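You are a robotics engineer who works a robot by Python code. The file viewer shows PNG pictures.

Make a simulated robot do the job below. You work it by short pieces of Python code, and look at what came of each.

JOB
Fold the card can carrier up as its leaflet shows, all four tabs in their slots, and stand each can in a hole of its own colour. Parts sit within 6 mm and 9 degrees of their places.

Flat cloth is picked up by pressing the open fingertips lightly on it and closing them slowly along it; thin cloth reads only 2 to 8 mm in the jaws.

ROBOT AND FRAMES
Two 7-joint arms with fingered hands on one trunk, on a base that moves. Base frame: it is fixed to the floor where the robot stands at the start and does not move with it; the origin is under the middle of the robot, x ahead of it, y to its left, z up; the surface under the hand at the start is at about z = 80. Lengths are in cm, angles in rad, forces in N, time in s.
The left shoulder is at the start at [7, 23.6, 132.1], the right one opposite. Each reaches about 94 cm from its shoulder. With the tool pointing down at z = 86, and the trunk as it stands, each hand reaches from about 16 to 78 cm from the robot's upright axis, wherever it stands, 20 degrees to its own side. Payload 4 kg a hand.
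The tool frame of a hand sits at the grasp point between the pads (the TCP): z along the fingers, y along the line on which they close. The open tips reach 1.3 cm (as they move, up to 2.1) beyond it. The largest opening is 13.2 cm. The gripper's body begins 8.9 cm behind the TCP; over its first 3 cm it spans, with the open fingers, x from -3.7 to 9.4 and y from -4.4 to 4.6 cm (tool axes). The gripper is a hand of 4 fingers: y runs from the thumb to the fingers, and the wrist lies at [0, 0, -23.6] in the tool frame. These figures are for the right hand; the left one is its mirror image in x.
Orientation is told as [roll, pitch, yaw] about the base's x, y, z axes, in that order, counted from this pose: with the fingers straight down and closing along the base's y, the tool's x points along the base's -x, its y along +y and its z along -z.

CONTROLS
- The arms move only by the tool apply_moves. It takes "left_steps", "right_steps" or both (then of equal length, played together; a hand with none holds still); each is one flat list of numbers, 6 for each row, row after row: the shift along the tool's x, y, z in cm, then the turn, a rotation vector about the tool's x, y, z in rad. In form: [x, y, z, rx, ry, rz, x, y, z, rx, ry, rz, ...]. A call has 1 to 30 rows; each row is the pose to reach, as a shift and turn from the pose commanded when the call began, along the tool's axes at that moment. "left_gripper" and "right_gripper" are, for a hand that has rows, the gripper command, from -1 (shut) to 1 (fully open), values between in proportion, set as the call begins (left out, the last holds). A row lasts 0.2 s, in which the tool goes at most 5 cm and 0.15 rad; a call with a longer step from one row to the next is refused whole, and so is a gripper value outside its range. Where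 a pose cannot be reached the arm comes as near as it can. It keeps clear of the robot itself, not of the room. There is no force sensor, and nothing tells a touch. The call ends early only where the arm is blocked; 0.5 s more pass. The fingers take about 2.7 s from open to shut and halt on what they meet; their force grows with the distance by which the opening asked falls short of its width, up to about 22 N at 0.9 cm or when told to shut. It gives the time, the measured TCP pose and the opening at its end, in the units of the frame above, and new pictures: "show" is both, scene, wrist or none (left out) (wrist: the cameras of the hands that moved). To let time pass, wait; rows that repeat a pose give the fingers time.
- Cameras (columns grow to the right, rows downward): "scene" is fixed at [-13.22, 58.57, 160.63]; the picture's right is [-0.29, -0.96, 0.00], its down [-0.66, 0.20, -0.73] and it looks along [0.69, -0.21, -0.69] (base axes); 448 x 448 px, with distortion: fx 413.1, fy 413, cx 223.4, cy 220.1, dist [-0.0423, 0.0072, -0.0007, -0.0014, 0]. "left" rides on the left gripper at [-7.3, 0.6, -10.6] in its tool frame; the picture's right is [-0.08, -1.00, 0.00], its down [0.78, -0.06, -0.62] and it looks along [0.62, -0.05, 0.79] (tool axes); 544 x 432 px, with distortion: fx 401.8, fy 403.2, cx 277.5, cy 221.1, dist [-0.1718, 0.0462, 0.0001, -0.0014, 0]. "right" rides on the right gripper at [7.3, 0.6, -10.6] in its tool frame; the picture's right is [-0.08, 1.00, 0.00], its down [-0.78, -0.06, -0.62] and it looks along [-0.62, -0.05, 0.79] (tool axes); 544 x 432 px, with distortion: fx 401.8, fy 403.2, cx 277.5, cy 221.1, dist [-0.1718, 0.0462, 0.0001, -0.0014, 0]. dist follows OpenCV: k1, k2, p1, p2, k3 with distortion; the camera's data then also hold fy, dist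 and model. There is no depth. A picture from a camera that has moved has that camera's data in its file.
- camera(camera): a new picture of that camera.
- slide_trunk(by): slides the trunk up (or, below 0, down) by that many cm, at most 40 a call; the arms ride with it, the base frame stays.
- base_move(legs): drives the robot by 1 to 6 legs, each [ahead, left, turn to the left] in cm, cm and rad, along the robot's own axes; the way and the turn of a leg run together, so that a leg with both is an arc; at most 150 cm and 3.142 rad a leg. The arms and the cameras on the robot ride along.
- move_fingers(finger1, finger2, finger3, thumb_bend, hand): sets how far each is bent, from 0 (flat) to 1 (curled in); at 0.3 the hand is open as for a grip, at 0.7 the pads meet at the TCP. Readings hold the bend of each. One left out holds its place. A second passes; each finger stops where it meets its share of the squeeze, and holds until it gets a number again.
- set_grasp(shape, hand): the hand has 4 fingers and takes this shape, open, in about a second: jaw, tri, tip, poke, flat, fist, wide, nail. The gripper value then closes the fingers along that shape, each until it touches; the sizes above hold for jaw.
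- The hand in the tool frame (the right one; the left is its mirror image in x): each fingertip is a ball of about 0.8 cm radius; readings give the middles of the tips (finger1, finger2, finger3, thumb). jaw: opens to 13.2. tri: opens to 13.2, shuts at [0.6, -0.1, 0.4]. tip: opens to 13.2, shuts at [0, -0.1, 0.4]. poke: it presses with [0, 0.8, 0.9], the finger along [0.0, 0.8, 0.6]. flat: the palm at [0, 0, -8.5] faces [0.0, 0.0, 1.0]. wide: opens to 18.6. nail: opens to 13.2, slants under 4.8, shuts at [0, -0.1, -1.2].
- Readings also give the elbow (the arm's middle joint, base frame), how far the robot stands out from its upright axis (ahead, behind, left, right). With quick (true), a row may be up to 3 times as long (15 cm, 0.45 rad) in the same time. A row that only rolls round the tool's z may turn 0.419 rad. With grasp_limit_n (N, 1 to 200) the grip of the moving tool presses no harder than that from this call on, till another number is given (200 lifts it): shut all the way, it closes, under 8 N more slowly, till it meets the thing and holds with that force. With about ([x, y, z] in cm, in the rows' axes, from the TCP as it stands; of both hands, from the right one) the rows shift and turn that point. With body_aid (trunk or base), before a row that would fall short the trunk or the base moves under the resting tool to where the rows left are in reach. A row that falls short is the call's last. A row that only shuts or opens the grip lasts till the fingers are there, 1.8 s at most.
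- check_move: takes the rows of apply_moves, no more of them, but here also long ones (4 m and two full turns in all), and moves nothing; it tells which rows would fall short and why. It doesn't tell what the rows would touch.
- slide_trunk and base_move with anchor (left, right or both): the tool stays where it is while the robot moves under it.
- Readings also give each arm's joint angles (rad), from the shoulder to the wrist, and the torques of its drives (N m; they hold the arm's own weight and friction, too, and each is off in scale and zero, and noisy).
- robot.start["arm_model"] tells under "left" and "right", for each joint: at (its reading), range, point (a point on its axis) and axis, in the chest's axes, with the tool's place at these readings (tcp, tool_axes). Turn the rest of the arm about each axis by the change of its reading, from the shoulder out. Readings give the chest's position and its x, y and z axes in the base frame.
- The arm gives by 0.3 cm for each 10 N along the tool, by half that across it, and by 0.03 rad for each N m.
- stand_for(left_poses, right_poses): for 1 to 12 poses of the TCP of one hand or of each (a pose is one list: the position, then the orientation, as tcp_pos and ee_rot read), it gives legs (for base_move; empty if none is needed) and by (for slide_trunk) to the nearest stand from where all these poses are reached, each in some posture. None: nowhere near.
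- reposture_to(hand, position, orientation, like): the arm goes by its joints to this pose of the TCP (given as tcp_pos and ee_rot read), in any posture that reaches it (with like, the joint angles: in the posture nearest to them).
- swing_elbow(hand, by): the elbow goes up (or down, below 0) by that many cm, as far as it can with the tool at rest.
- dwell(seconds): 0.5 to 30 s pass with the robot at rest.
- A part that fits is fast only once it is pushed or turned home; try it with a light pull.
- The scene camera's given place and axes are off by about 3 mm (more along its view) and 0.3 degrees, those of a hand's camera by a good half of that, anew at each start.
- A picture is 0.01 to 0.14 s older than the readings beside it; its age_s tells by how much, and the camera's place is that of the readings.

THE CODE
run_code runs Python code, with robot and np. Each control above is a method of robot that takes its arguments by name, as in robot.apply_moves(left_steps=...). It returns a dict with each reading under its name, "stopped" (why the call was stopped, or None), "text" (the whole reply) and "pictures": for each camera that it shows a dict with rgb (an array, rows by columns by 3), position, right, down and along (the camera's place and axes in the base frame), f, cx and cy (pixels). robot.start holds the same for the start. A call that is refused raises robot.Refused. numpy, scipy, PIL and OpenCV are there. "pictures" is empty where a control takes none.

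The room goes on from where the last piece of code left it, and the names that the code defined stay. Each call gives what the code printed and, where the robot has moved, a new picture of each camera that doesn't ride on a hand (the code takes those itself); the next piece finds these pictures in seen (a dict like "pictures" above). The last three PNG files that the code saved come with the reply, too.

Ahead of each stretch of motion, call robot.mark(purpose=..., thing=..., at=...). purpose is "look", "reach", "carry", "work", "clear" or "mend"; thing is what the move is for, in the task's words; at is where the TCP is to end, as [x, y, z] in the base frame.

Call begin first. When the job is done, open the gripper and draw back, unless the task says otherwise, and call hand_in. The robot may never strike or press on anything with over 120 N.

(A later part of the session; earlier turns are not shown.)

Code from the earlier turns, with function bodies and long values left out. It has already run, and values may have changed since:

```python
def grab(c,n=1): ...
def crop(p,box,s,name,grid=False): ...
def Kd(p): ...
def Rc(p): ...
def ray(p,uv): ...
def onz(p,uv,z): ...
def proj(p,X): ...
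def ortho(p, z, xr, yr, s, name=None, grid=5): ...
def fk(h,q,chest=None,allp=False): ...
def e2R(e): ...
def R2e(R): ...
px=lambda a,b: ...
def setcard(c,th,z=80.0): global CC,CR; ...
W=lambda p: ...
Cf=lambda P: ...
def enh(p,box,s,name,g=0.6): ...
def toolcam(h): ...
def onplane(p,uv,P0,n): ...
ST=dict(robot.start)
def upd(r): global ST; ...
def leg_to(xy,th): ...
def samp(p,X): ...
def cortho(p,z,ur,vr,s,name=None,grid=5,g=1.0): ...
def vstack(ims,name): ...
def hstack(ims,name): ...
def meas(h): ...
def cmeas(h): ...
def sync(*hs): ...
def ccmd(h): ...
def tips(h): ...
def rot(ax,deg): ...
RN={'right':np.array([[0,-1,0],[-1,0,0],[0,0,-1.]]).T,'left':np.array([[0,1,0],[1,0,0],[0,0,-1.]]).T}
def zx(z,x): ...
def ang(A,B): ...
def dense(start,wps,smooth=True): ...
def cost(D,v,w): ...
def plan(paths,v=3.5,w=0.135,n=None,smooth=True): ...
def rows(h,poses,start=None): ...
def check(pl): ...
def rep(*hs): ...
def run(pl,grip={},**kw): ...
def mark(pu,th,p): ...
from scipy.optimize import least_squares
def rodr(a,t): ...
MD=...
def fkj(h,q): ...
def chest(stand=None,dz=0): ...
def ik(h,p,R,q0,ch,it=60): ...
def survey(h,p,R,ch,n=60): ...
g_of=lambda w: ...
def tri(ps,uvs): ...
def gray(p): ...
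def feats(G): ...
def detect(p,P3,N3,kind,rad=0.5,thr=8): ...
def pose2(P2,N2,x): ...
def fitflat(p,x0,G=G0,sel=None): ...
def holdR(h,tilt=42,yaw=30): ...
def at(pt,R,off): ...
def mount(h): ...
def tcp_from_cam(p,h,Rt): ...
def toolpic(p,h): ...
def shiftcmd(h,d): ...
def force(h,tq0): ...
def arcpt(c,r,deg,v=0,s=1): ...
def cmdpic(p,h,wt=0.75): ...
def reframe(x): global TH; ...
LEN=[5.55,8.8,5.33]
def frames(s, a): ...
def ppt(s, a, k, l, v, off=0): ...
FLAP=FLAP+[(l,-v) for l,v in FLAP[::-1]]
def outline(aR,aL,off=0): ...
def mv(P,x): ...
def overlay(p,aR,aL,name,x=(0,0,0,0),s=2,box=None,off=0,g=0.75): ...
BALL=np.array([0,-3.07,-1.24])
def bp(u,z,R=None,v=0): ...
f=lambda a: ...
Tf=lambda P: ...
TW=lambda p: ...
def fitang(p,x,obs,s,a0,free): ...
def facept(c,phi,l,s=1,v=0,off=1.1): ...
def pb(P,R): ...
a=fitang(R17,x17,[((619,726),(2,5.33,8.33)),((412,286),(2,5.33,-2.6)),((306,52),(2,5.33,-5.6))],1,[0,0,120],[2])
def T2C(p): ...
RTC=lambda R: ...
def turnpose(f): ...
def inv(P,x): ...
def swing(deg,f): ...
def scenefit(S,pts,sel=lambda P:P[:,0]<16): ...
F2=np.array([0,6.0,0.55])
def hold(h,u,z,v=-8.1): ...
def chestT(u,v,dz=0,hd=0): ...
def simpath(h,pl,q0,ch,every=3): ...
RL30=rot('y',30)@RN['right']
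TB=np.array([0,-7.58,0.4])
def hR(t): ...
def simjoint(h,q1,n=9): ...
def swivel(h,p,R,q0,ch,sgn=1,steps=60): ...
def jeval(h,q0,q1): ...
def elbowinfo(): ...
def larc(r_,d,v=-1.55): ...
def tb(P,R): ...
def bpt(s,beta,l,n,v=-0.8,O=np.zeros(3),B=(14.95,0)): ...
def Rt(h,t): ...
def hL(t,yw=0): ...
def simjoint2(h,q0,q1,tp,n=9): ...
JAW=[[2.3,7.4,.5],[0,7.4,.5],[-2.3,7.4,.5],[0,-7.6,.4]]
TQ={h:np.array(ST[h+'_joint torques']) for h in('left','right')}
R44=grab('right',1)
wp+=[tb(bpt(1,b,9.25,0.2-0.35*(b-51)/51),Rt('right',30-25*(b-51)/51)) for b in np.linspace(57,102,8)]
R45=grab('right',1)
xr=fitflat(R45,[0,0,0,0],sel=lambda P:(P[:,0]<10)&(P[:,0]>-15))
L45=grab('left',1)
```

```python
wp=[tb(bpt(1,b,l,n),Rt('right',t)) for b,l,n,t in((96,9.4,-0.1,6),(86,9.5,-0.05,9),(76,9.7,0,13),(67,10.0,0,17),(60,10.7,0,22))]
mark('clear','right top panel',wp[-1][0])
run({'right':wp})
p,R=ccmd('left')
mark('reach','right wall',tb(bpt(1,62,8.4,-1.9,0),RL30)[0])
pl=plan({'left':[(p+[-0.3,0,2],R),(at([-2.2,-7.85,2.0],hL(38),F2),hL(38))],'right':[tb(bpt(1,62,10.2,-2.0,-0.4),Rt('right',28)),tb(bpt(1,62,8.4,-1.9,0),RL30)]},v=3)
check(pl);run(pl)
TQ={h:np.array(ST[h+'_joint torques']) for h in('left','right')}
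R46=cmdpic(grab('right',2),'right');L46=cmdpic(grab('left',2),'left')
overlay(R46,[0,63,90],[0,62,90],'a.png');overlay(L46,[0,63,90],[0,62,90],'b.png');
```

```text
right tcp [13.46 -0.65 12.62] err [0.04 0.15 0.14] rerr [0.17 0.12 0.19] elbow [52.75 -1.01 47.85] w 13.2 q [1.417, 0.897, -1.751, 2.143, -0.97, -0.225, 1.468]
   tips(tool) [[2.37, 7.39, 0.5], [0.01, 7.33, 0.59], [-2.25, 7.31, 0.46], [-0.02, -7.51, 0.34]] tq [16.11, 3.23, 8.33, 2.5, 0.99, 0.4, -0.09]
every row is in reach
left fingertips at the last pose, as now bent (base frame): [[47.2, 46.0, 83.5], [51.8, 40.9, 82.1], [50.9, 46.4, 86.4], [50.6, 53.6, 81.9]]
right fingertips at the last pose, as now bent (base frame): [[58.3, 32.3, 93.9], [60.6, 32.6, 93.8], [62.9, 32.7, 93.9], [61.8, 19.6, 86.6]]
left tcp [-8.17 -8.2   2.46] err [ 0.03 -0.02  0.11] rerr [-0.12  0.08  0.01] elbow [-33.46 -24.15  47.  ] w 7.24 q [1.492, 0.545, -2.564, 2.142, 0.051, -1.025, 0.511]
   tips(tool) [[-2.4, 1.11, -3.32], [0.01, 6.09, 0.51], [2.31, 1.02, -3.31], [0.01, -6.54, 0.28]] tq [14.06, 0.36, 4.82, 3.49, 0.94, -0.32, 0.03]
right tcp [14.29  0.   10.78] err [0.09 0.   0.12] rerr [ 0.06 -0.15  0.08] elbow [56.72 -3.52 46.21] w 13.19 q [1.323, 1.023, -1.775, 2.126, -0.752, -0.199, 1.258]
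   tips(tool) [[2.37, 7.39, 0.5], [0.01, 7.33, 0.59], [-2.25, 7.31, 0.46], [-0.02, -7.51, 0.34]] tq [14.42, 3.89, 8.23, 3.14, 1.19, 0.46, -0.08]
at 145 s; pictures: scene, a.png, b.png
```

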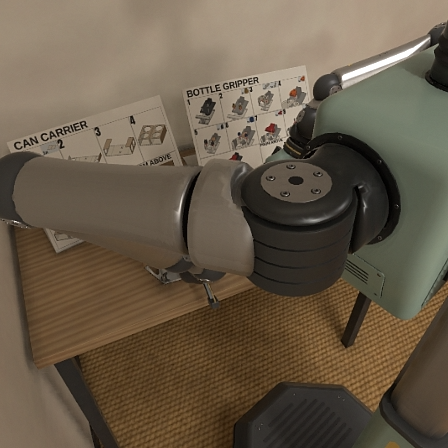

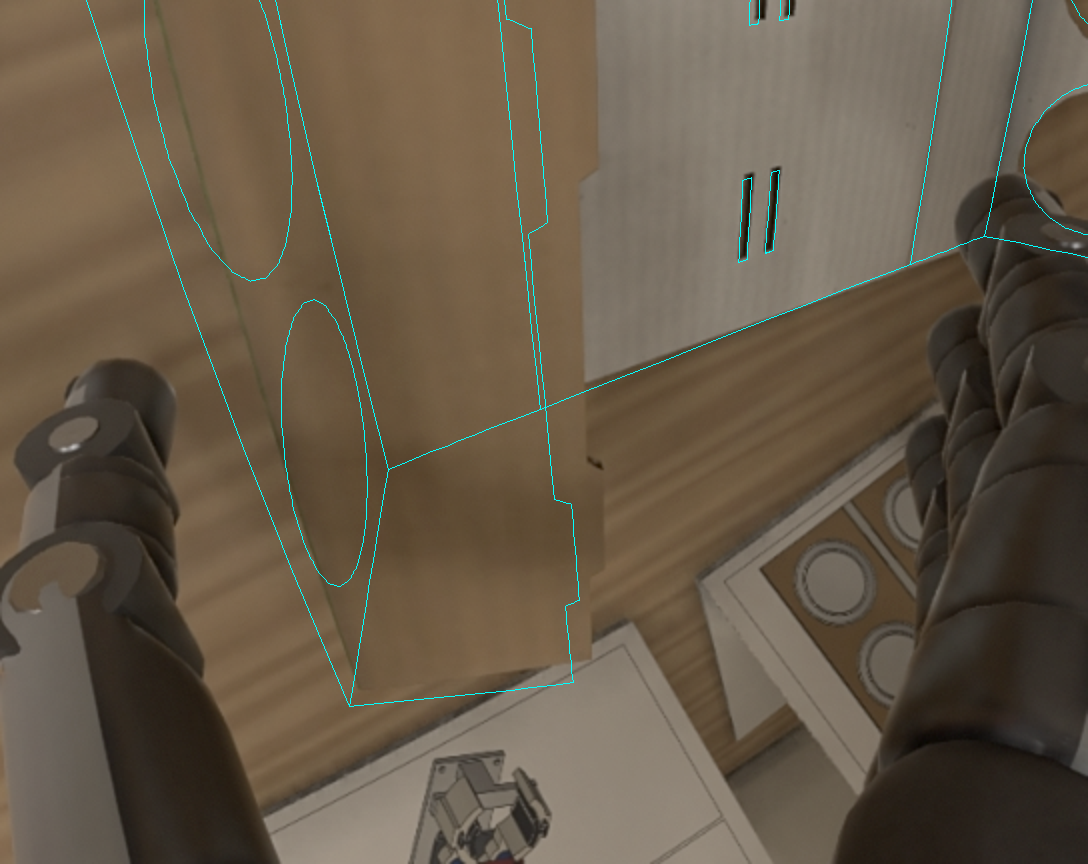

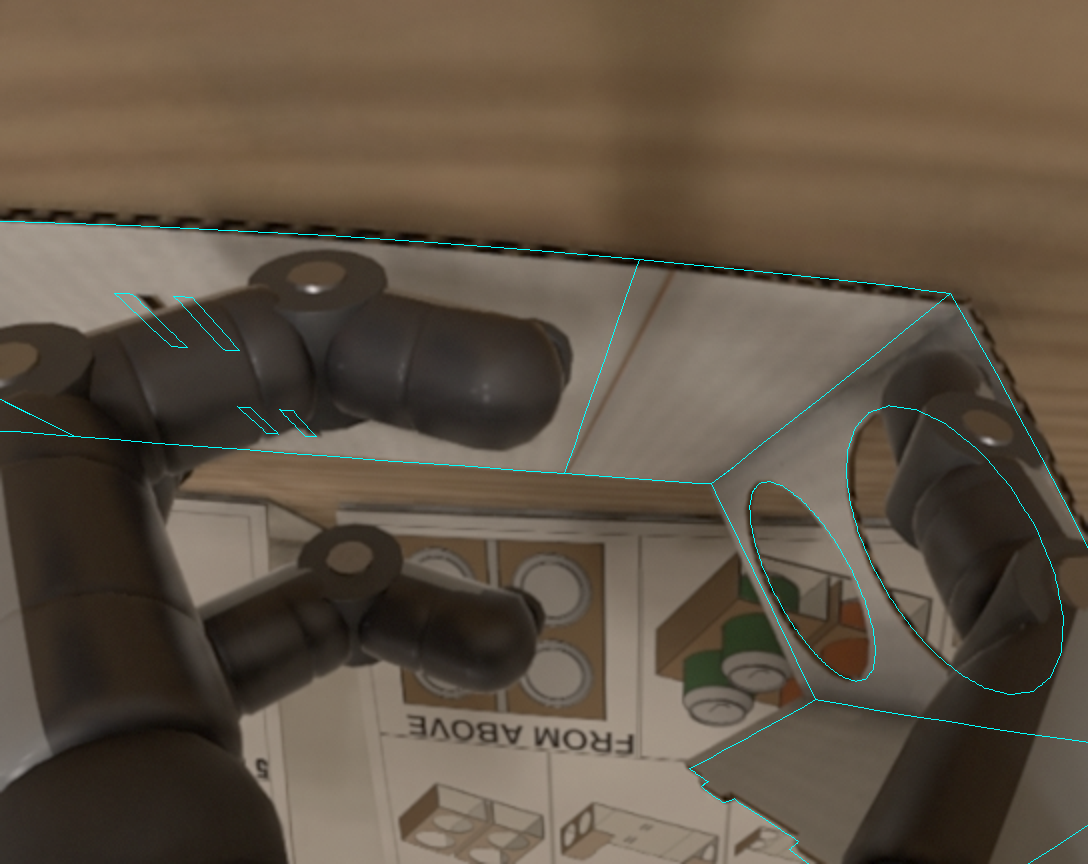

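```python
def slotfit(p,pts,x0=(0,0,0,0)):
    # pts: [(pixel in 2x picture),(u,v)]
    f=lambda x:np.concatenate([proj(p,W(mv([m[0],m[1],0],x)))[0]-(np.array(uv)/2-.25) for uv,m in pts])
    o=least_squares(lambda y:np.r_[f(y),(y[3]-x0[3])*10],np.array(x0,float));return o.x,o.fun
xr=fitflat(R46,[0,0,0,0],sel=lambda P:(P[:,0]<10)&(P[:,0]>-15));print(xr[:3])
def fitang2(p,x,obs,s,a0,free,off=0.2):
    a0=np.array(a0,float)
    def f(y):
        a=a0.copy();a[free]=y
        return np.concatenate([proj(p,W(mv(ppt(s,a,*m,off),x)))[0]-(np.array(uv)/2-.25) for uv,m in obs])
    o=least_squares(f,a0[free]);a0[free]=o.x;print('angles',a0,'res',o.fun);return a0
a=fitang2(R46,(0,0,0,0),[((591,657),(2,5.33,8.33)),((362,688),(2,0,8.6)),((581,183),(2,5.33,-2.6)),((599,166),(2,5.63,-2.75))],1,[0,65,90],[1,2])
overlay(R46,a,None,'a.png',off=0.2);
```

```text
Traceback (most recent call last):
  File "code89", line 6, in <module>
    xr=fitflat(R46,[0,0,0,0],sel=lambda P:(P[:,0]<10)&(P[:,0]>-15));print(xr[:3])
  File "code14", line 54, in fitflat
    o=least_squares(res,x,loss='soft_l1',f_scale=0.03);x=o.x
  File "code14", line 53, in res
    P,N=pose2(P2[ok],N2[ok],x);return ((onz(p,uv[ok],P[0,2])-P)*N).sum(1)
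                                                     ~^^^^^
IndexError: index 0 is out of bounds for axis 0 with size 0
at 145 s; pictures: none, as the robot has not moved
```

```python
def slots(p,x0=(0,0),z=0):
    out={}
    for su in(-1,1):
        for sv in(-1,1):
            us=np.linspace(-.6,.6,49)+su*.65+x0[0];vs=np.linspace(-2.1,2.1,85)+sv*4.1+x0[1]
            U,V=np.meshgrid(us,vs);im=samp(p,W(np.stack([U,V,0*U+z],-1))).astype(float)[...,2]
            if im.min()<=0: continue
            bg=np.percentile(im,75);w=np.clip(bg*0.8-im,0,None);w=np.minimum(w,bg*0.3)
            if bg<55 or not 0.1<(w>0).mean()<0.45: continue
            out[(su,sv)]=np.array([(w*U).sum()/w.sum()-su*.65,(w*V).sum()/w.sum()-sv*4.1])
    return out
print(slots(R46),slots(R45))
def fitang2(p,x,obs,s,a0,free,off=0.2):
    a0=np.array(a0,float)
    def f(y):
        a=a0.copy();a[free]=y
        return np.concatenate([proj(p,W(mv(ppt(s,a,*m,off),x)))[0]-(np.array(uv)/2-.25) for uv,m in obs])
    o=least_squares(f,a0[free]);a0[free]=o.x;print('angles',a0,'res',o.fun);return a0
a=fitang2(R46,(0,0,0,0),[((591,657),(2,5.33,8.33)),((362,688),(2,0,8.6)),((581,183),(2,5.33,-2.6)),((599,166),(2,5.63,-2.75))],1,[0,65,90],[1,2])
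overlay(R46,a,None,'a.png',off=0.2);
```

```text
{} {}
angles [ 0.   68.62 98.97] res [ 4.42 -9.08 12.17 10.4  -4.22  8.39 -4.57 10.78]
at 145 s; pictures: a.png
```

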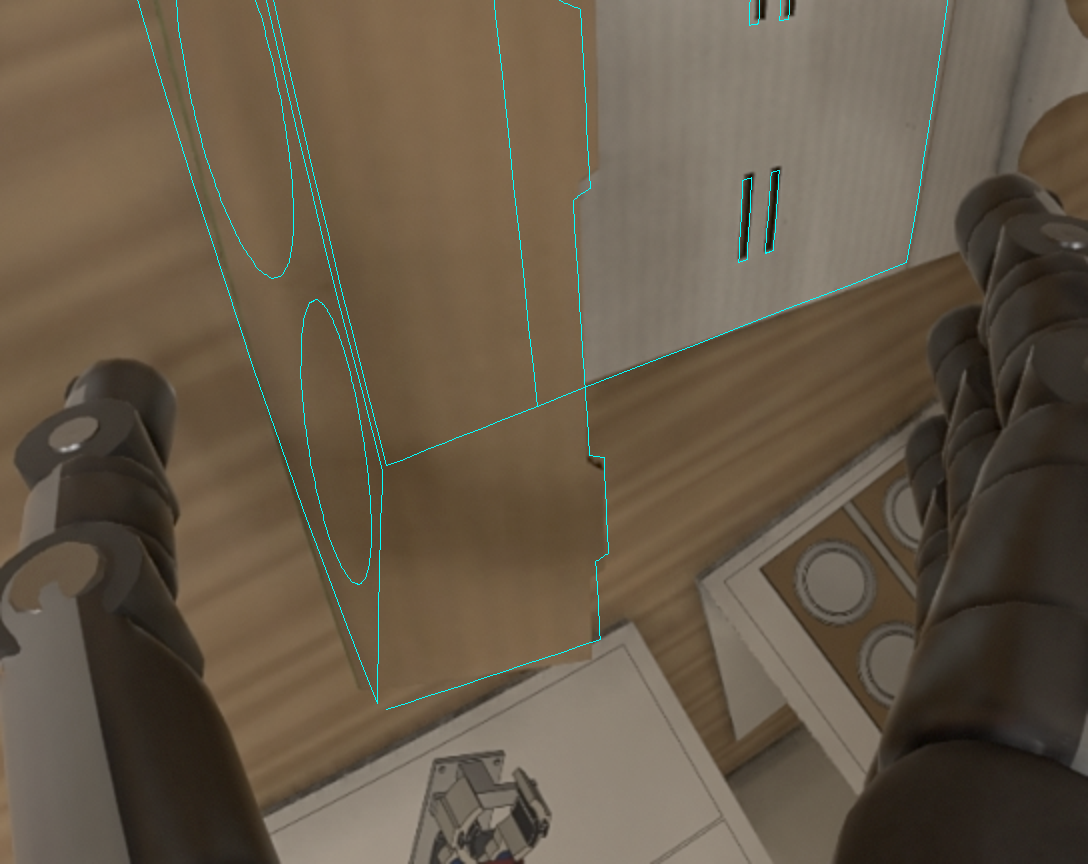

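```python
def slots(p,x0=(0,0),z=0):
    out={}
    for su in(-1,1):
        for sv in(-1,1):
            us=np.linspace(-.6,.6,49)+su*.65+x0[0];vs=np.linspace(-2.1,2.1,85)+sv*4.1+x0[1]
            U,V=np.meshgrid(us,vs);X=W(np.stack([U,V,0*U+z],-1));uv=proj(p,X[::84,::48].reshape(-1,3))
            if uv.min()<0 or uv[:,0].max()>543 or uv[:,1].max()>431: continue
            im=samp(p,X).astype(float)[...,2]
            bg=np.percentile(im,75);w=np.clip(bg*0.8-im,0,None);w=np.minimum(w,bg*0.25)
            if bg<45 or not 0.1<(w>0).mean()<0.45: continue
            out[(su,sv)]=np.array([(w*U).sum()/w.sum()-su*.65,(w*V).sum()/w.sum()-sv*4.1])
    return out
print(slots(R46),slots(R45))
def wall4(h,A,B,d,t,v=0,off=1.1):
    s=1 if h=='right' else -1
    return tb(ppt(s,[A,B,90],1,d,v,off),Rt(h,t))
S4=[(0,66,8.4,30),(4,70,8.35,30),(10,74,8.25,29),(18,77,8.15,27),(27,80,8.0,24),(36,82,7.9,21),(45,84,7.75,18),(54,85,7.65,15),(62,86,7.5,12),(69,87,7.45,10),(75,88,7.35,8),(79,88,7.3,7)]
wp=[wall4('right',*s) for s in S4]
mark('work','fold right wall',wp[-1][0])
run(plan({'left':[(at([-2.1,-7.85,0.5],hL(38),F2),hL(38))]},n=3))
run({'right':wp})
for h in TQ: print(h,'F',force(h,TQ[h]))
R47=cmdpic(grab('right',2),'right');L47=grab('left',2)
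overlay(R47,[79,88,90],[0,62,90],'a.png',off=0.0);overlay(L47,[79,88,90],[0,62,90],'b.png',(-.4,0,0,0));
```

```text
{(-1, 1): array([ 0.01, -0.11]), (1, 1): array([-0.03, -0.15])} {(-1, 1): array([ 0.16, -0.09]), (1, 1): array([ 0.12, -0.1 ])}
left tcp [-7.91 -8.11  1.65] err [0.19 0.08 0.8 ] rerr [ 0.51  0.04 -0.08] elbow [-33.73 -25.13  44.98] w 7.42 q [1.421, 0.59, -2.506, 2.121, 0.093, -1.026, 0.405]
   tips(tool) [[-2.4, 1.11, -3.32], [0.0, 5.95, 0.65], [2.31, 1.02, -3.31], [0.0, -6.56, 0.38]] tq [8.27, 2.34, -1.0, 0.52, -1.12, 0.62, 0.07]
right tcp [-3.8  -0.05  9.49] err [ 0.08 -0.05  0.01] rerr [-0.    0.16  0.02] elbow [27.34  1.6  47.71] w 13.19 q [1.473, 0.15, -1.794, 1.52, -1.201, -0.103, 1.689]
   tips(tool) [[2.37, 7.39, 0.5], [0.01, 7.33, 0.59], [-2.25, 7.31, 0.46], [-0.02, -7.58, 0.35]] tq [20.42, 1.37, 8.89, 1.68, 0.41, 0.1, -0.02]
left F [ 4.21  0.63 16.33]
right F [ 0.56 -1.72 -8.1 ]
at 149 s; pictures: scene, a.png, b.png
```

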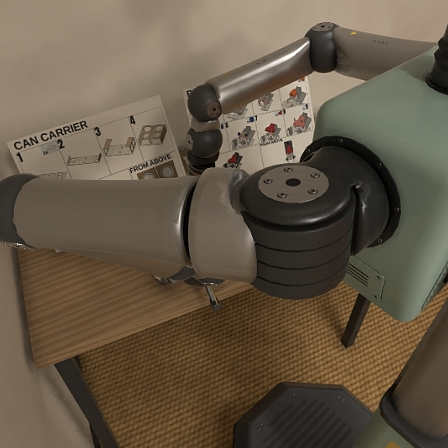

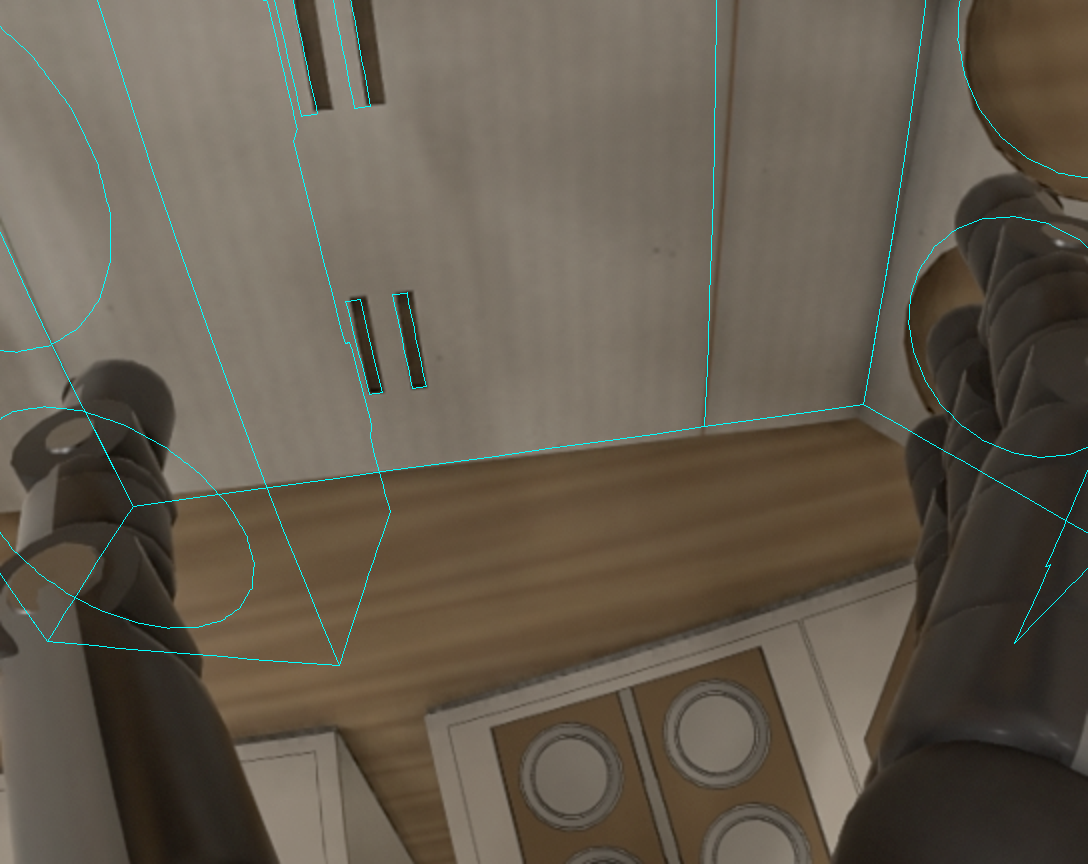

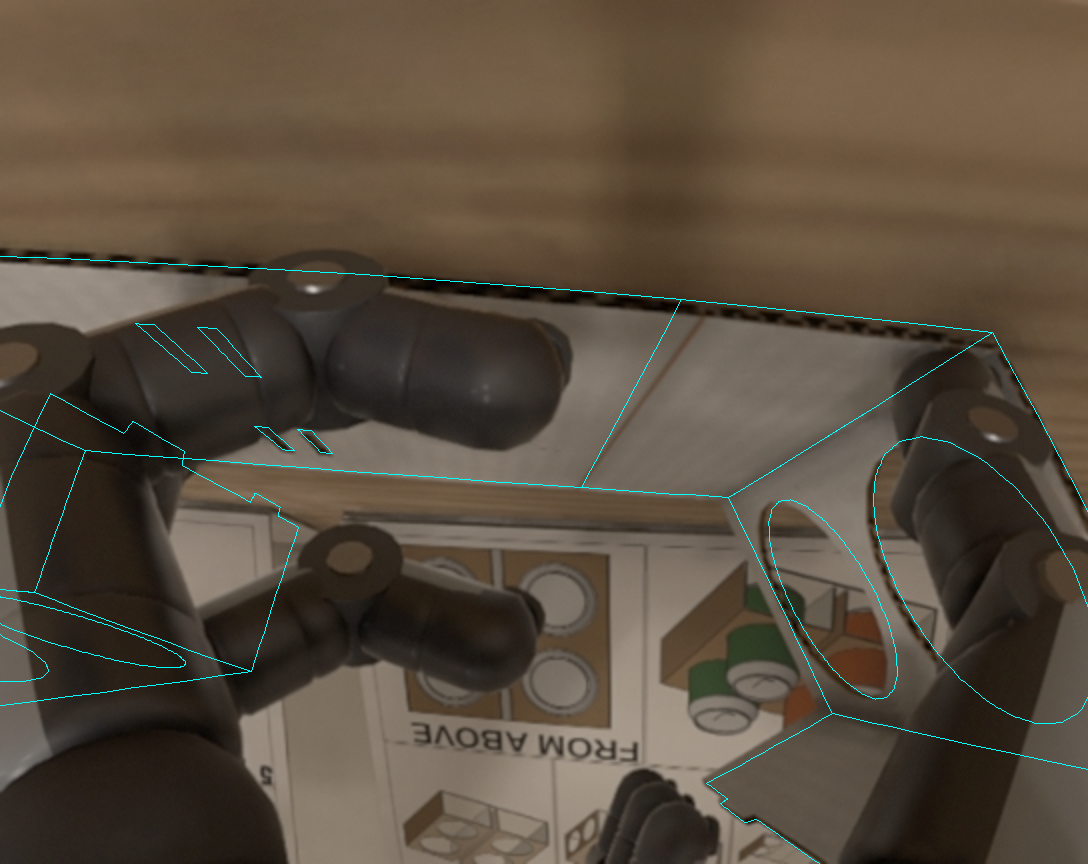

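```python
import inspect
print(rep() if False else '')
```

```text
at 149 s; pictures: none, as the robot has not moved
```

```python
ps=grab('scene',4);pl_=grab('left',3);pr=grab('right',3)
overlay(pl_,[0,67,90],[0,62,90],'l.png',x=(-0.4,0,-0.02,0))
overlay(pr,[0,67,90],[0,62,90],'r.png',x=(0,0,-0.02,0))
c=proj(ps,W([[0,0,0]]))[0];print(c)
overlay(ps,[0,67,90],[0,62,90],'s.png',s=4,box=(int(c[0]-110),int(c[1]-100),int(c[0]+110),int(c[1]+100)))
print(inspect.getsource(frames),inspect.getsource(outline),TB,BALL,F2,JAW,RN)
rep('left','right')
```

```text
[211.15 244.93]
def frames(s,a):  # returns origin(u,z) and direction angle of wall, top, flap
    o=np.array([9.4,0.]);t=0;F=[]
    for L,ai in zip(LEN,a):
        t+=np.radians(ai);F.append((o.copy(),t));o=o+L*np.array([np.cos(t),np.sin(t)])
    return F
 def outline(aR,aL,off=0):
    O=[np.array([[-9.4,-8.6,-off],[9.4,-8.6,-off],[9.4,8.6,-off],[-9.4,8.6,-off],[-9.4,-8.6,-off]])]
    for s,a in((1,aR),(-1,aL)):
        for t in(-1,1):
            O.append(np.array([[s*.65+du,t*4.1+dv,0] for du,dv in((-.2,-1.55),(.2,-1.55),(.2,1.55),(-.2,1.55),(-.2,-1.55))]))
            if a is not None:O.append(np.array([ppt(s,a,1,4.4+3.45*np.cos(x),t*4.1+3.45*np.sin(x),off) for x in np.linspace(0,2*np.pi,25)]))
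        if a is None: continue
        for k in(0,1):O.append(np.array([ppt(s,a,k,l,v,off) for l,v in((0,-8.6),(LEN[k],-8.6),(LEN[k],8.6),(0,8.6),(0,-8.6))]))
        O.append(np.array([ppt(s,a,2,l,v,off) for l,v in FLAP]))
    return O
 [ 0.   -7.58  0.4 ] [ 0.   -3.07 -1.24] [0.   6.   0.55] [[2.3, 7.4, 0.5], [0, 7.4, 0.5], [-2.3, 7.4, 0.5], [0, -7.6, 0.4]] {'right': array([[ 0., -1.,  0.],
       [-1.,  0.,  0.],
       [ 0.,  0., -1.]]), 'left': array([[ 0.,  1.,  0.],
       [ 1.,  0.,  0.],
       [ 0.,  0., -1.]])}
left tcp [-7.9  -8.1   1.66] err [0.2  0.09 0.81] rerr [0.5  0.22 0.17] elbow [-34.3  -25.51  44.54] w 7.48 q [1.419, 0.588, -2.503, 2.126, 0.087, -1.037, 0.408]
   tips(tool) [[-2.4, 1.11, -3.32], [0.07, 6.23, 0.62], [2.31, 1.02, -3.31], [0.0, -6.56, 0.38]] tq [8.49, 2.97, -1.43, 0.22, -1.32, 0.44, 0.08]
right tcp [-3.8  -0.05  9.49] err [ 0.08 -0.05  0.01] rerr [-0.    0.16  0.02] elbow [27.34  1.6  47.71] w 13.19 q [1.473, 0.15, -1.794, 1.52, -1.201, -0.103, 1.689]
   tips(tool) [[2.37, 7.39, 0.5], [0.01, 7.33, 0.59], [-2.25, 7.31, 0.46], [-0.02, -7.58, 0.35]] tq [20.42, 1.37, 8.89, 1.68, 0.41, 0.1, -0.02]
at 149 s; pictures: l.png, r.png, s.png
```

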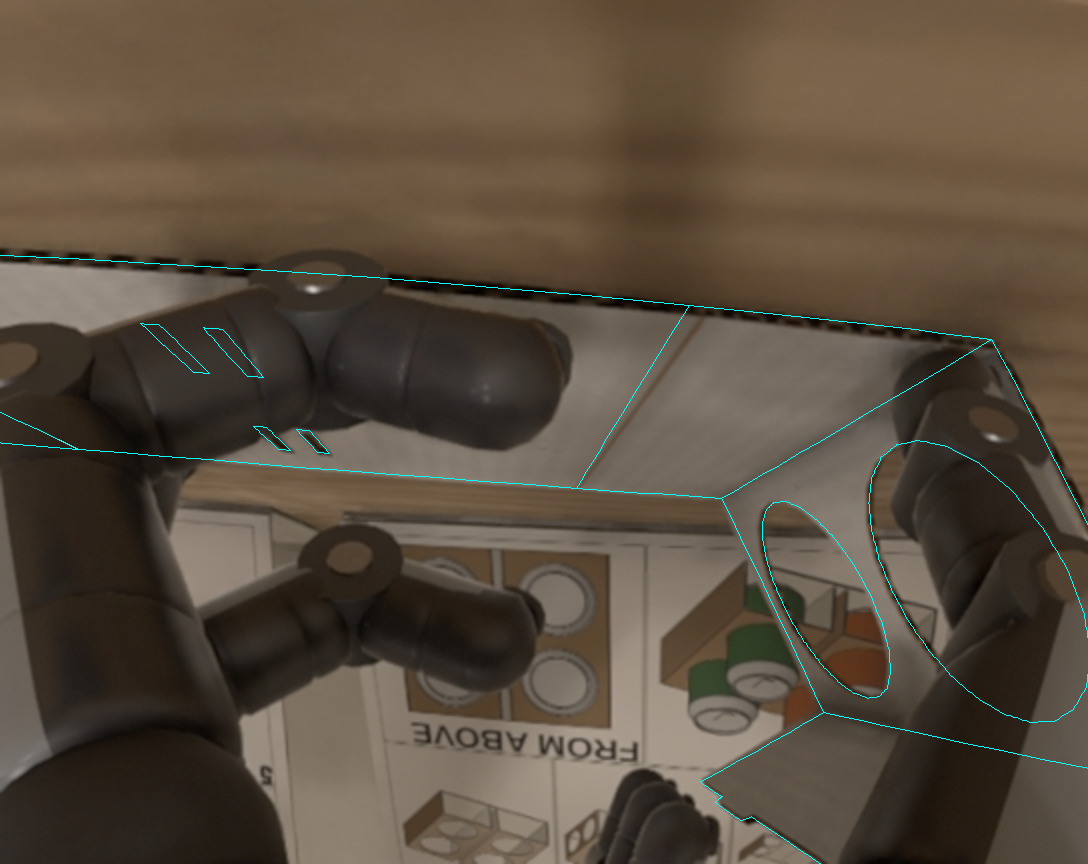

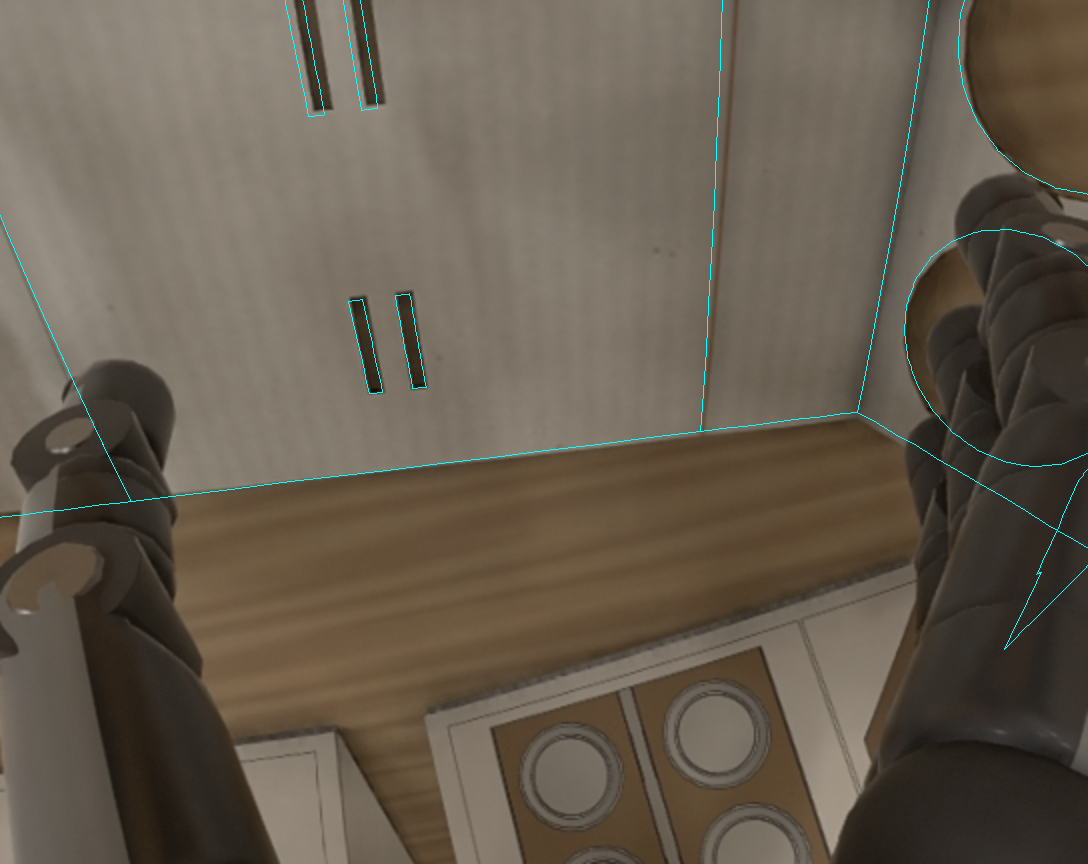

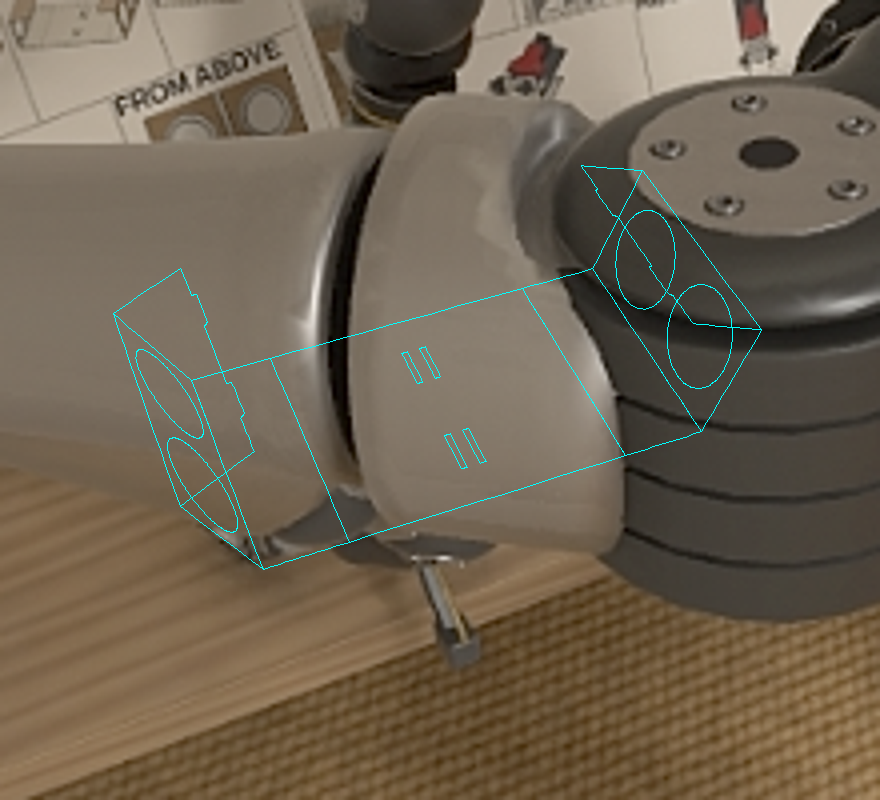

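```python
print(S4)
enh(pr,(0,60,160,300),4,'r.png',0.6)
print(FLAP,LEN)
print(slots(pr),slots(pl_))
```

```text
[(0, 66, 8.4, 30), (4, 70, 8.35, 30), (10, 74, 8.25, 29), (18, 77, 8.15, 27), (27, 80, 8.0, 24), (36, 82, 7.9, 21), (45, 84, 7.75, 18), (54, 85, 7.65, 15), (62, 86, 7.5, 12), (69, 87, 7.45, 10), (75, 88, 7.35, 8), (79, 88, 7.3, 7)]
[(0, 8.6), (5.33, 8.33), (5.33, 5.6), (5.63, 5.45), (5.63, 2.75), (5.33, 2.6), (5.33, -2.6), (5.63, -2.75), (5.63, -5.45), (5.33, -5.6), (5.33, -8.33), (0, -8.6)] [5.55, 8.8, 5.33]
{(-1, 1): array([ 0.05, -0.  ]), (1, 1): array([ 0.03, -0.06])} {}
at 149 s; pictures: r.png
```

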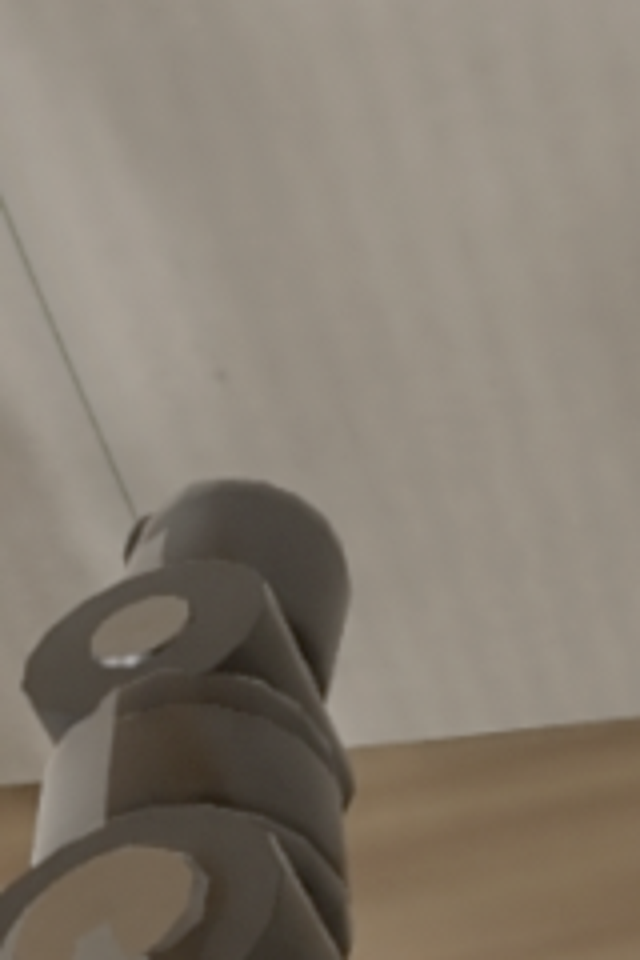

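```python
h='right'
R45=Rt(h,45)
def T(u,z,t=45,v=0,hh='right'):
    s=1 if hh=='right' else -1
    return tb([s*u,v,z],Rt(hh,t))
p1=[T(8,12.3,20),T(14,13.3,33),T(20,12,43),T(21.3,8.5,45)]
P1=[(0,67),(10,76),(19,84),(30,88),(45,92),(55,95)]
p2=[wall4(h,A,B,6.4,45,0,1.0) for A,B in P1]
p3=[T(12,9.6),T(16,7.5),T(16.3,3),T(15,1.3),T(13.5,2.6),T(12.2,3.7),T(11,4.1,45,-1.5),T(10.8,4.1,30,-1.5),T(10.4,4.1,16,-1.5)]
pl=plan({h:p1+p2+p3})
ch=chest()
print(MD[h][3].T)
import inspect;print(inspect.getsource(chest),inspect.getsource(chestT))
q=simpath(h,[(W(p),CR@R) for p,R in pl[h]],ST['right_joint angles'],ch,2)
# thumb joint discs in tool frame
P,R=meas(h)
for uv in[(33,218),(27,290),(62,198)]:
    print(uv,R.T@(onplane(pr,uv,P+R@np.array([0.9,0,0]),R[:,0])-P))
```

```text
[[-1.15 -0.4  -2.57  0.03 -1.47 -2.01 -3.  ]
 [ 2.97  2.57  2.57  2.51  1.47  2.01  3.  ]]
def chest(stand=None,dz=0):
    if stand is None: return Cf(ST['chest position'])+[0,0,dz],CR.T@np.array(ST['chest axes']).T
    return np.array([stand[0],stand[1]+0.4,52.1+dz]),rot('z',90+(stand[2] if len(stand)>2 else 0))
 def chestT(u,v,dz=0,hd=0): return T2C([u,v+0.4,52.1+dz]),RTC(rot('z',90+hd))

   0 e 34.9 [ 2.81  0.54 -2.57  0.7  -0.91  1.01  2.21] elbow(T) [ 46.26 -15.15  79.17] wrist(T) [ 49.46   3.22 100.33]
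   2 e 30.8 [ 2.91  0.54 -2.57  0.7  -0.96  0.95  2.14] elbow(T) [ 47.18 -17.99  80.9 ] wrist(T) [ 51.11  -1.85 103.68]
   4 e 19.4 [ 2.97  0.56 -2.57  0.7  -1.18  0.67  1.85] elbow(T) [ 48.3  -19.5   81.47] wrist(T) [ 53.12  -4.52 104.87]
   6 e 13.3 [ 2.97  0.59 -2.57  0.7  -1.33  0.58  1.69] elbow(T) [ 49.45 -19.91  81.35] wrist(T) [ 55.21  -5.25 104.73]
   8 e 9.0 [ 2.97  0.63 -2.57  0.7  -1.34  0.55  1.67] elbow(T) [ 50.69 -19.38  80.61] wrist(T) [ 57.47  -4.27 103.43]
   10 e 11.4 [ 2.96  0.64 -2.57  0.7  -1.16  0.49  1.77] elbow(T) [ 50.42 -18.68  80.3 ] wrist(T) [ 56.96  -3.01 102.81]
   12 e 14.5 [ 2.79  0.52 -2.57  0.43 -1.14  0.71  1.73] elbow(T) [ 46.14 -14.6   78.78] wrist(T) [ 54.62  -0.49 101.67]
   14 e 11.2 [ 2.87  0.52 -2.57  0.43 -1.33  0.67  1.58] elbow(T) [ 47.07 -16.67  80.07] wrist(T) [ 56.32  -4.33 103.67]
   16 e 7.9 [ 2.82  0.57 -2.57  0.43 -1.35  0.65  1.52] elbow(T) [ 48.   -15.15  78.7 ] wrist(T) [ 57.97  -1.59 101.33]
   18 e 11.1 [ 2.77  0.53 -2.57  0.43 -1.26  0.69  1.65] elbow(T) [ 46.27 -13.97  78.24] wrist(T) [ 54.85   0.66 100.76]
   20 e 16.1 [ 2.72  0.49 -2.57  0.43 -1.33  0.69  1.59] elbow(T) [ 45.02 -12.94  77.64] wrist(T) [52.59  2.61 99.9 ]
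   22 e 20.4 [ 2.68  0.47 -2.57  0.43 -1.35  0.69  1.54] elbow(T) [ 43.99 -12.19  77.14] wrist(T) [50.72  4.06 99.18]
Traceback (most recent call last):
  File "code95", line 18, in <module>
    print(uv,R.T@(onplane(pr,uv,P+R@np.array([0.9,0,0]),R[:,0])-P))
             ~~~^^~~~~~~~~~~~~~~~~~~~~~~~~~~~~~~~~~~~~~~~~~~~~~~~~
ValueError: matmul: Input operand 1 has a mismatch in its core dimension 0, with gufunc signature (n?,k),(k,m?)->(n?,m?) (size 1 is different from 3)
at 149 s; pictures: none, as the robot has not moved
```

```python
q=simpath(h,pl[h],ST['right_joint angles'],ch,2)
for uv in[(33,218),(27,290),(62,198)]:
    print(uv,R.T@(onplane(pr,uv,P+R@np.array([0.9,0,0]),R[:,0]).ravel()-P))
check(plan({h:p1+p2}))
```

```text
0 e 0.0 [ 1.48  0.21 -1.77  1.59 -1.18 -0.11  1.69] elbow(T) [34.5  -1.58 48.28] wrist(T) [ 7.01 -1.27 41.99]
   2 e 0.0 [ 1.49  0.56 -1.7   1.94 -1.05 -0.17  1.66] elbow(T) [46.33 -1.74 48.96] wrist(T) [18.43 -1.47 44.92]
   4 e 0.0 [ 1.41  0.93 -1.67  2.16 -0.84 -0.16  1.44] elbow(T) [58.56 -6.76 47.95] wrist(T) [31.04 -2.31 43.68]
   6 e 0.0 [ 1.29  1.25 -1.69  2.21 -0.59 -0.02  1.15] elbow(T) [ 66.81 -14.27  47.58] wrist(T) [41.78 -3.98 39.69]
   8 e 0.0 [ 1.17  1.15 -1.75  2.1  -0.44 -0.05  1.03] elbow(T) [ 64.92 -12.79  44.77] wrist(T) [40.81 -3.72 33.32]
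   10 e 0.0 [ 1.23  1.01 -1.7   2.11 -0.52 -0.13  1.19] elbow(T) [61.13 -9.3  44.57] wrist(T) [34.97 -2.75 36.33]
   12 e 0.0 [ 1.25  0.91 -1.69  2.07 -0.53 -0.17  1.25] elbow(T) [58.11 -7.29 43.94] wrist(T) [31.37 -2.23 36.58]
   14 e 0.0 [ 1.22  1.09 -1.72  2.12 -0.49 -0.09  1.13] elbow(T) [ 63.28 -11.06  44.96] wrist(T) [37.84 -3.21 35.67]
   16 e 0.0 [ 1.1   1.02 -1.77  1.99 -0.37 -0.09  1.01] elbow(T) [ 61.56 -10.55  41.88] wrist(T) [37.55 -3.25 29.03]
   18 e 0.0 [ 1.16  0.91 -1.74  2.04 -0.47 -0.22  1.15] elbow(T) [58.29 -8.06 41.9 ] wrist(T) [32.25 -3.53 32.08]
   20 e 0.0 [ 1.28  0.68 -1.75  1.95 -0.81 -0.31  1.42] elbow(T) [50.8  -3.97 43.1 ] wrist(T) [23.74 -2.24 35.37]
   22 e 0.0 [ 1.34  0.47 -1.77  1.82 -1.03 -0.29  1.59] elbow(T) [43.77 -2.14 43.97] wrist(T) [16.57 -1.97 36.52]
(33, 218) [ 0.9  -7.37 -1.61]
(27, 290) [ 0.9  -6.   -4.62]
(62, 198) [ 0.9  -6.82 -0.62]
every row is in reach
right fingertips at the last pose, as now bent (base frame): [[57.3, 42.9, 99.1], [59.6, 43.2, 99.1], [61.9, 43.4, 99.1], [60.6, 32.4, 88.7]]
at 149 s; pictures: scene
```

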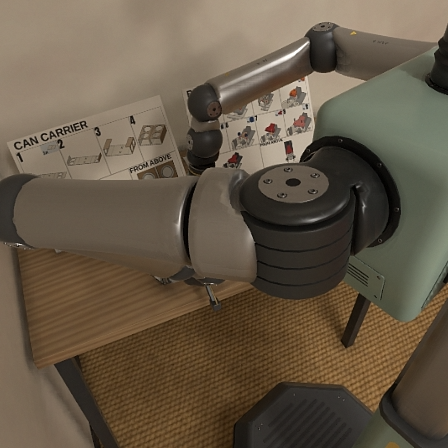

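```python
p1=[T(8,12.3,20),T(14,13.3,33),T(20,12.2,43),T(21.8,9,45)]
mark('mend','right wall of the card can carrier',p1[-1][0])
run(plan({h:p1}))
pr=cmdpic(grab('right',3),h)
overlay(pr,[0,67,90],[0,62,90],'r.png',x=(0,0,-0.0,0))
```

```text
right tcp [16.64  0.15 14.64] err [-0.09  0.15 -0.  ] rerr [-0.06 -0.02 -0.21] elbow [63.42 -9.74 46.78] w 13.19 q [1.225, 1.281, -1.712, 2.187, -0.517, 0.005, 1.061]
   tips(tool) [[2.37, 7.39, 0.5], [0.01, 7.33, 0.59], [-2.25, 7.31, 0.46], [-0.02, -7.58, 0.35]] tq [12.22, 5.49, 7.81, 3.95, 1.34, 0.53, -0.01]
at 152 s; pictures: scene, r.png
```

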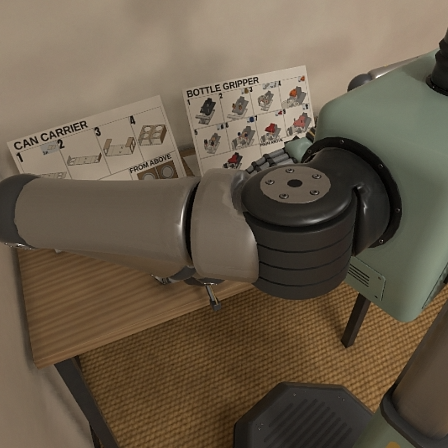

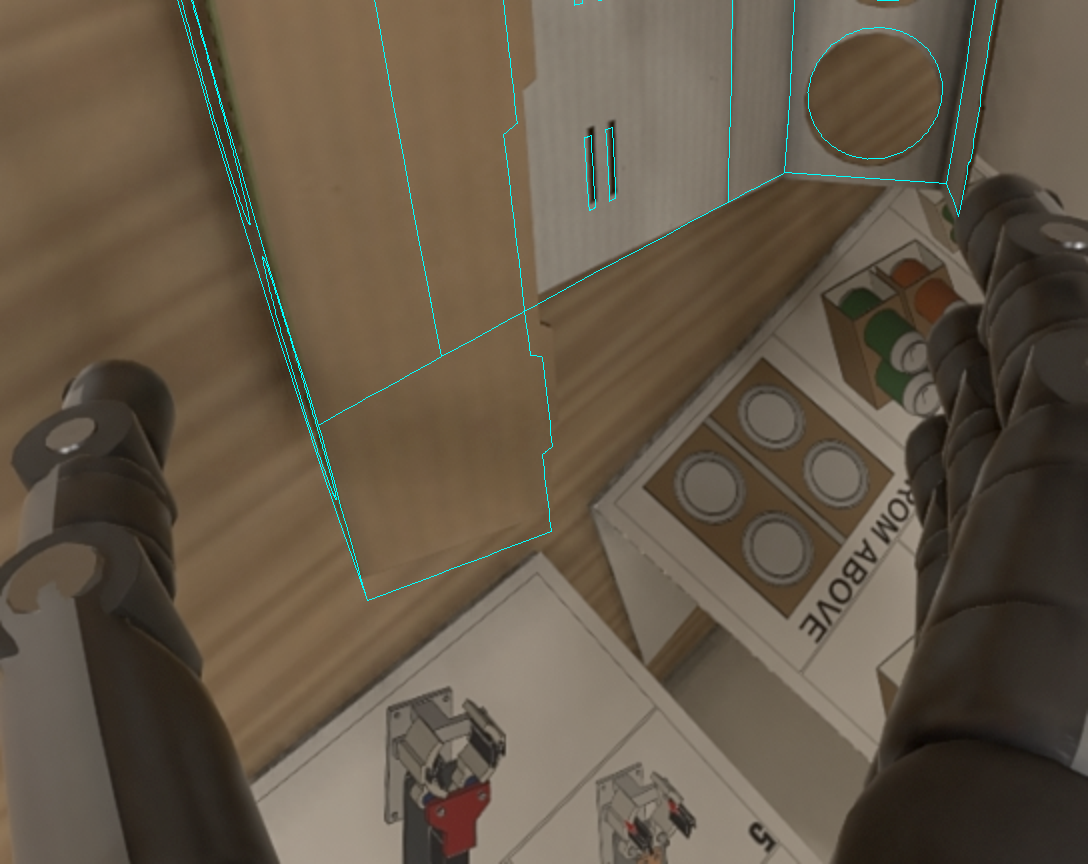

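```python
print(slots(pr), 'age',pr.get('age_s'))
pr=grab('right',4)
print(slots(pr))
enh(pr,(150,130,310,320),5,'r2.png',0.7)
overlay(pr,[0,69,90],[0,62,90],'r.png',x=(0,-0.15,-0.02,0))
```

```text
{(-1, 1): array([-0.12, -0.27]), (1, 1): array([-0.16, -0.28])} age 0.037
{(-1, 1): array([-0.07, -0.24]), (1, 1): array([-0.11, -0.25])}
at 152 s; pictures: r2.png, r.png
```

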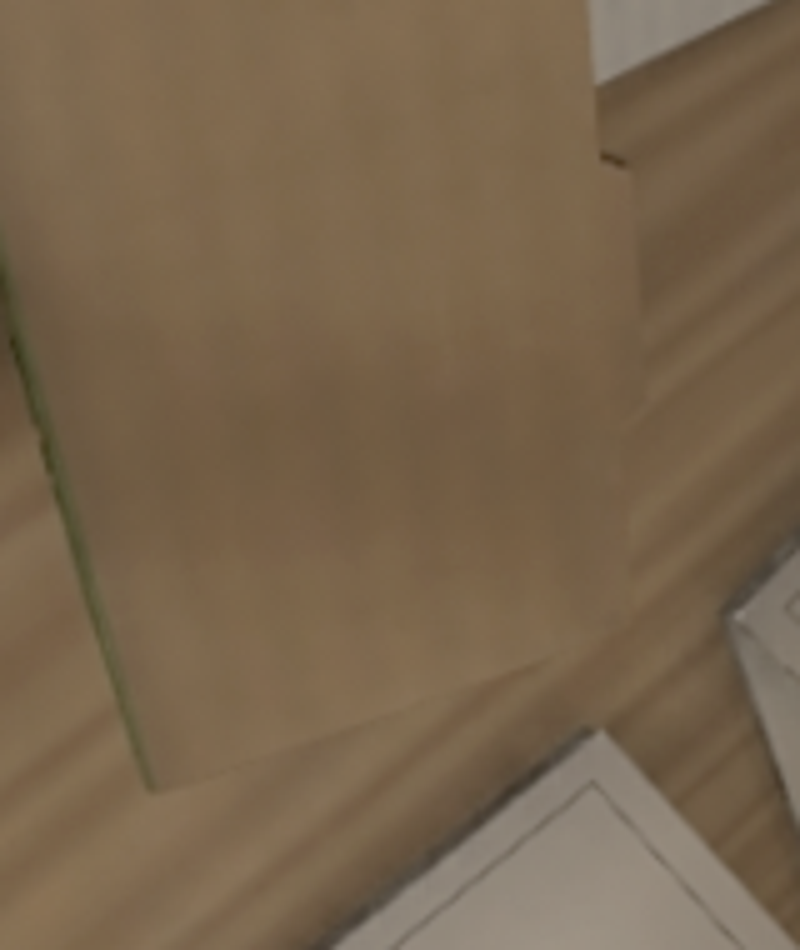

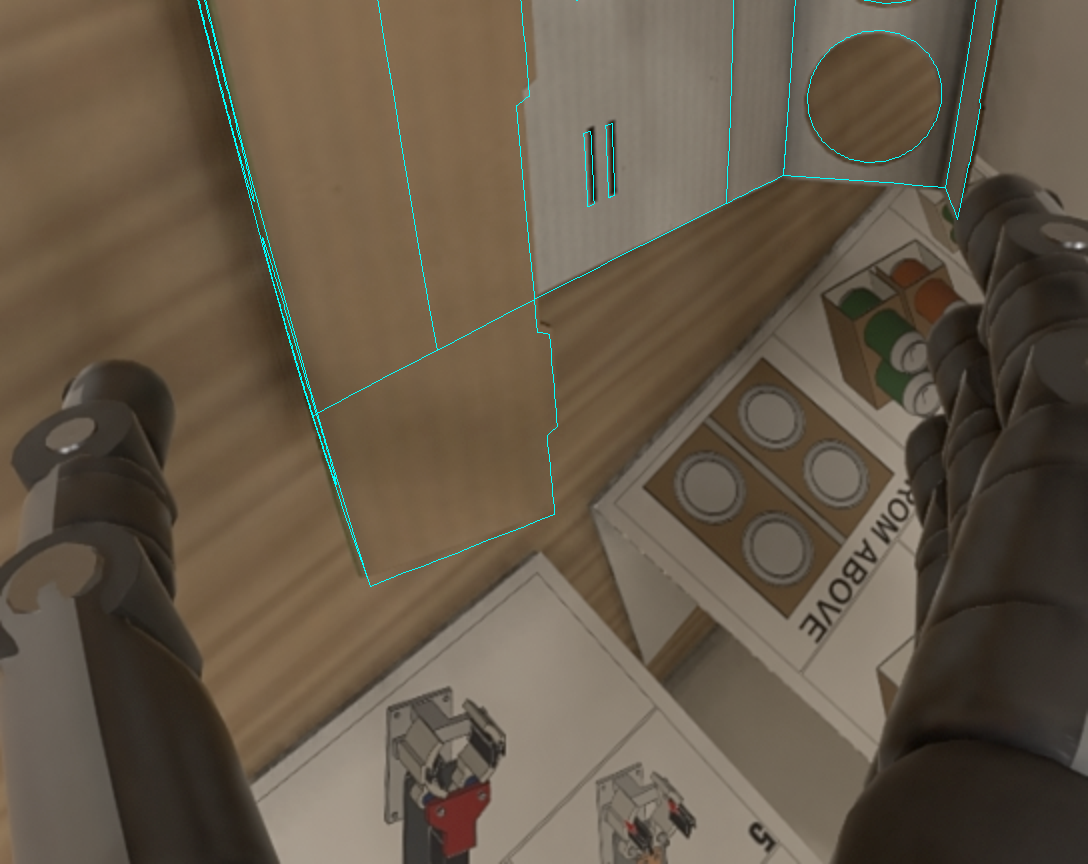

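```python
obs=[((361,577),(1,8.8,8.6)),((551,511),(2,5.33,8.33)),((540,322),(2,5.33,2.6)),((553,326),(2,5.63,2.75)),((523,93),(2,5.33,-2.6)),((535,79),(2,5.63,-2.75)),((204,0),None)]
sl=slots(pr)
def f(y):
    x=(y[0],y[1],y[2],0);a=[0,y[3],y[4]]
    r=[proj(pr,W(mv(ppt(1,a,*m,0.2),x)))[0]-(np.array(uv)/2-.25) for uv,m in obs if m]
    for k,o in sl.items():
        c=np.array([k[0]*.65,k[1]*4.1,0]);r.append((mv(c,x).ravel()[:2]-c[:2]-o)*15)
    r.append(proj(pr,W(mv(np.array([-14.95,8.6,0]),x)))[0]-(np.array([786,178])/2-.25))
    return np.concatenate(r)
o=least_squares(f,[0,0,0,69,90]);print(o.x,o.fun)
y=o.x
overlay(pr,[0,y[3],y[4]],[0,62,90],'r.png',x=(y[0],y[1],y[2],0))
```

```text
[-0.24 -0.22 -0.04 68.15 91.07] [-1.44  0.61  1.92 -0.72  0.11  0.14 -0.27 -0.56 -0.43 -0.88  0.27  1.22 -0.48  0.57  0.21  0.06 -0.96 -0.51]
at 152 s; pictures: r.png
```

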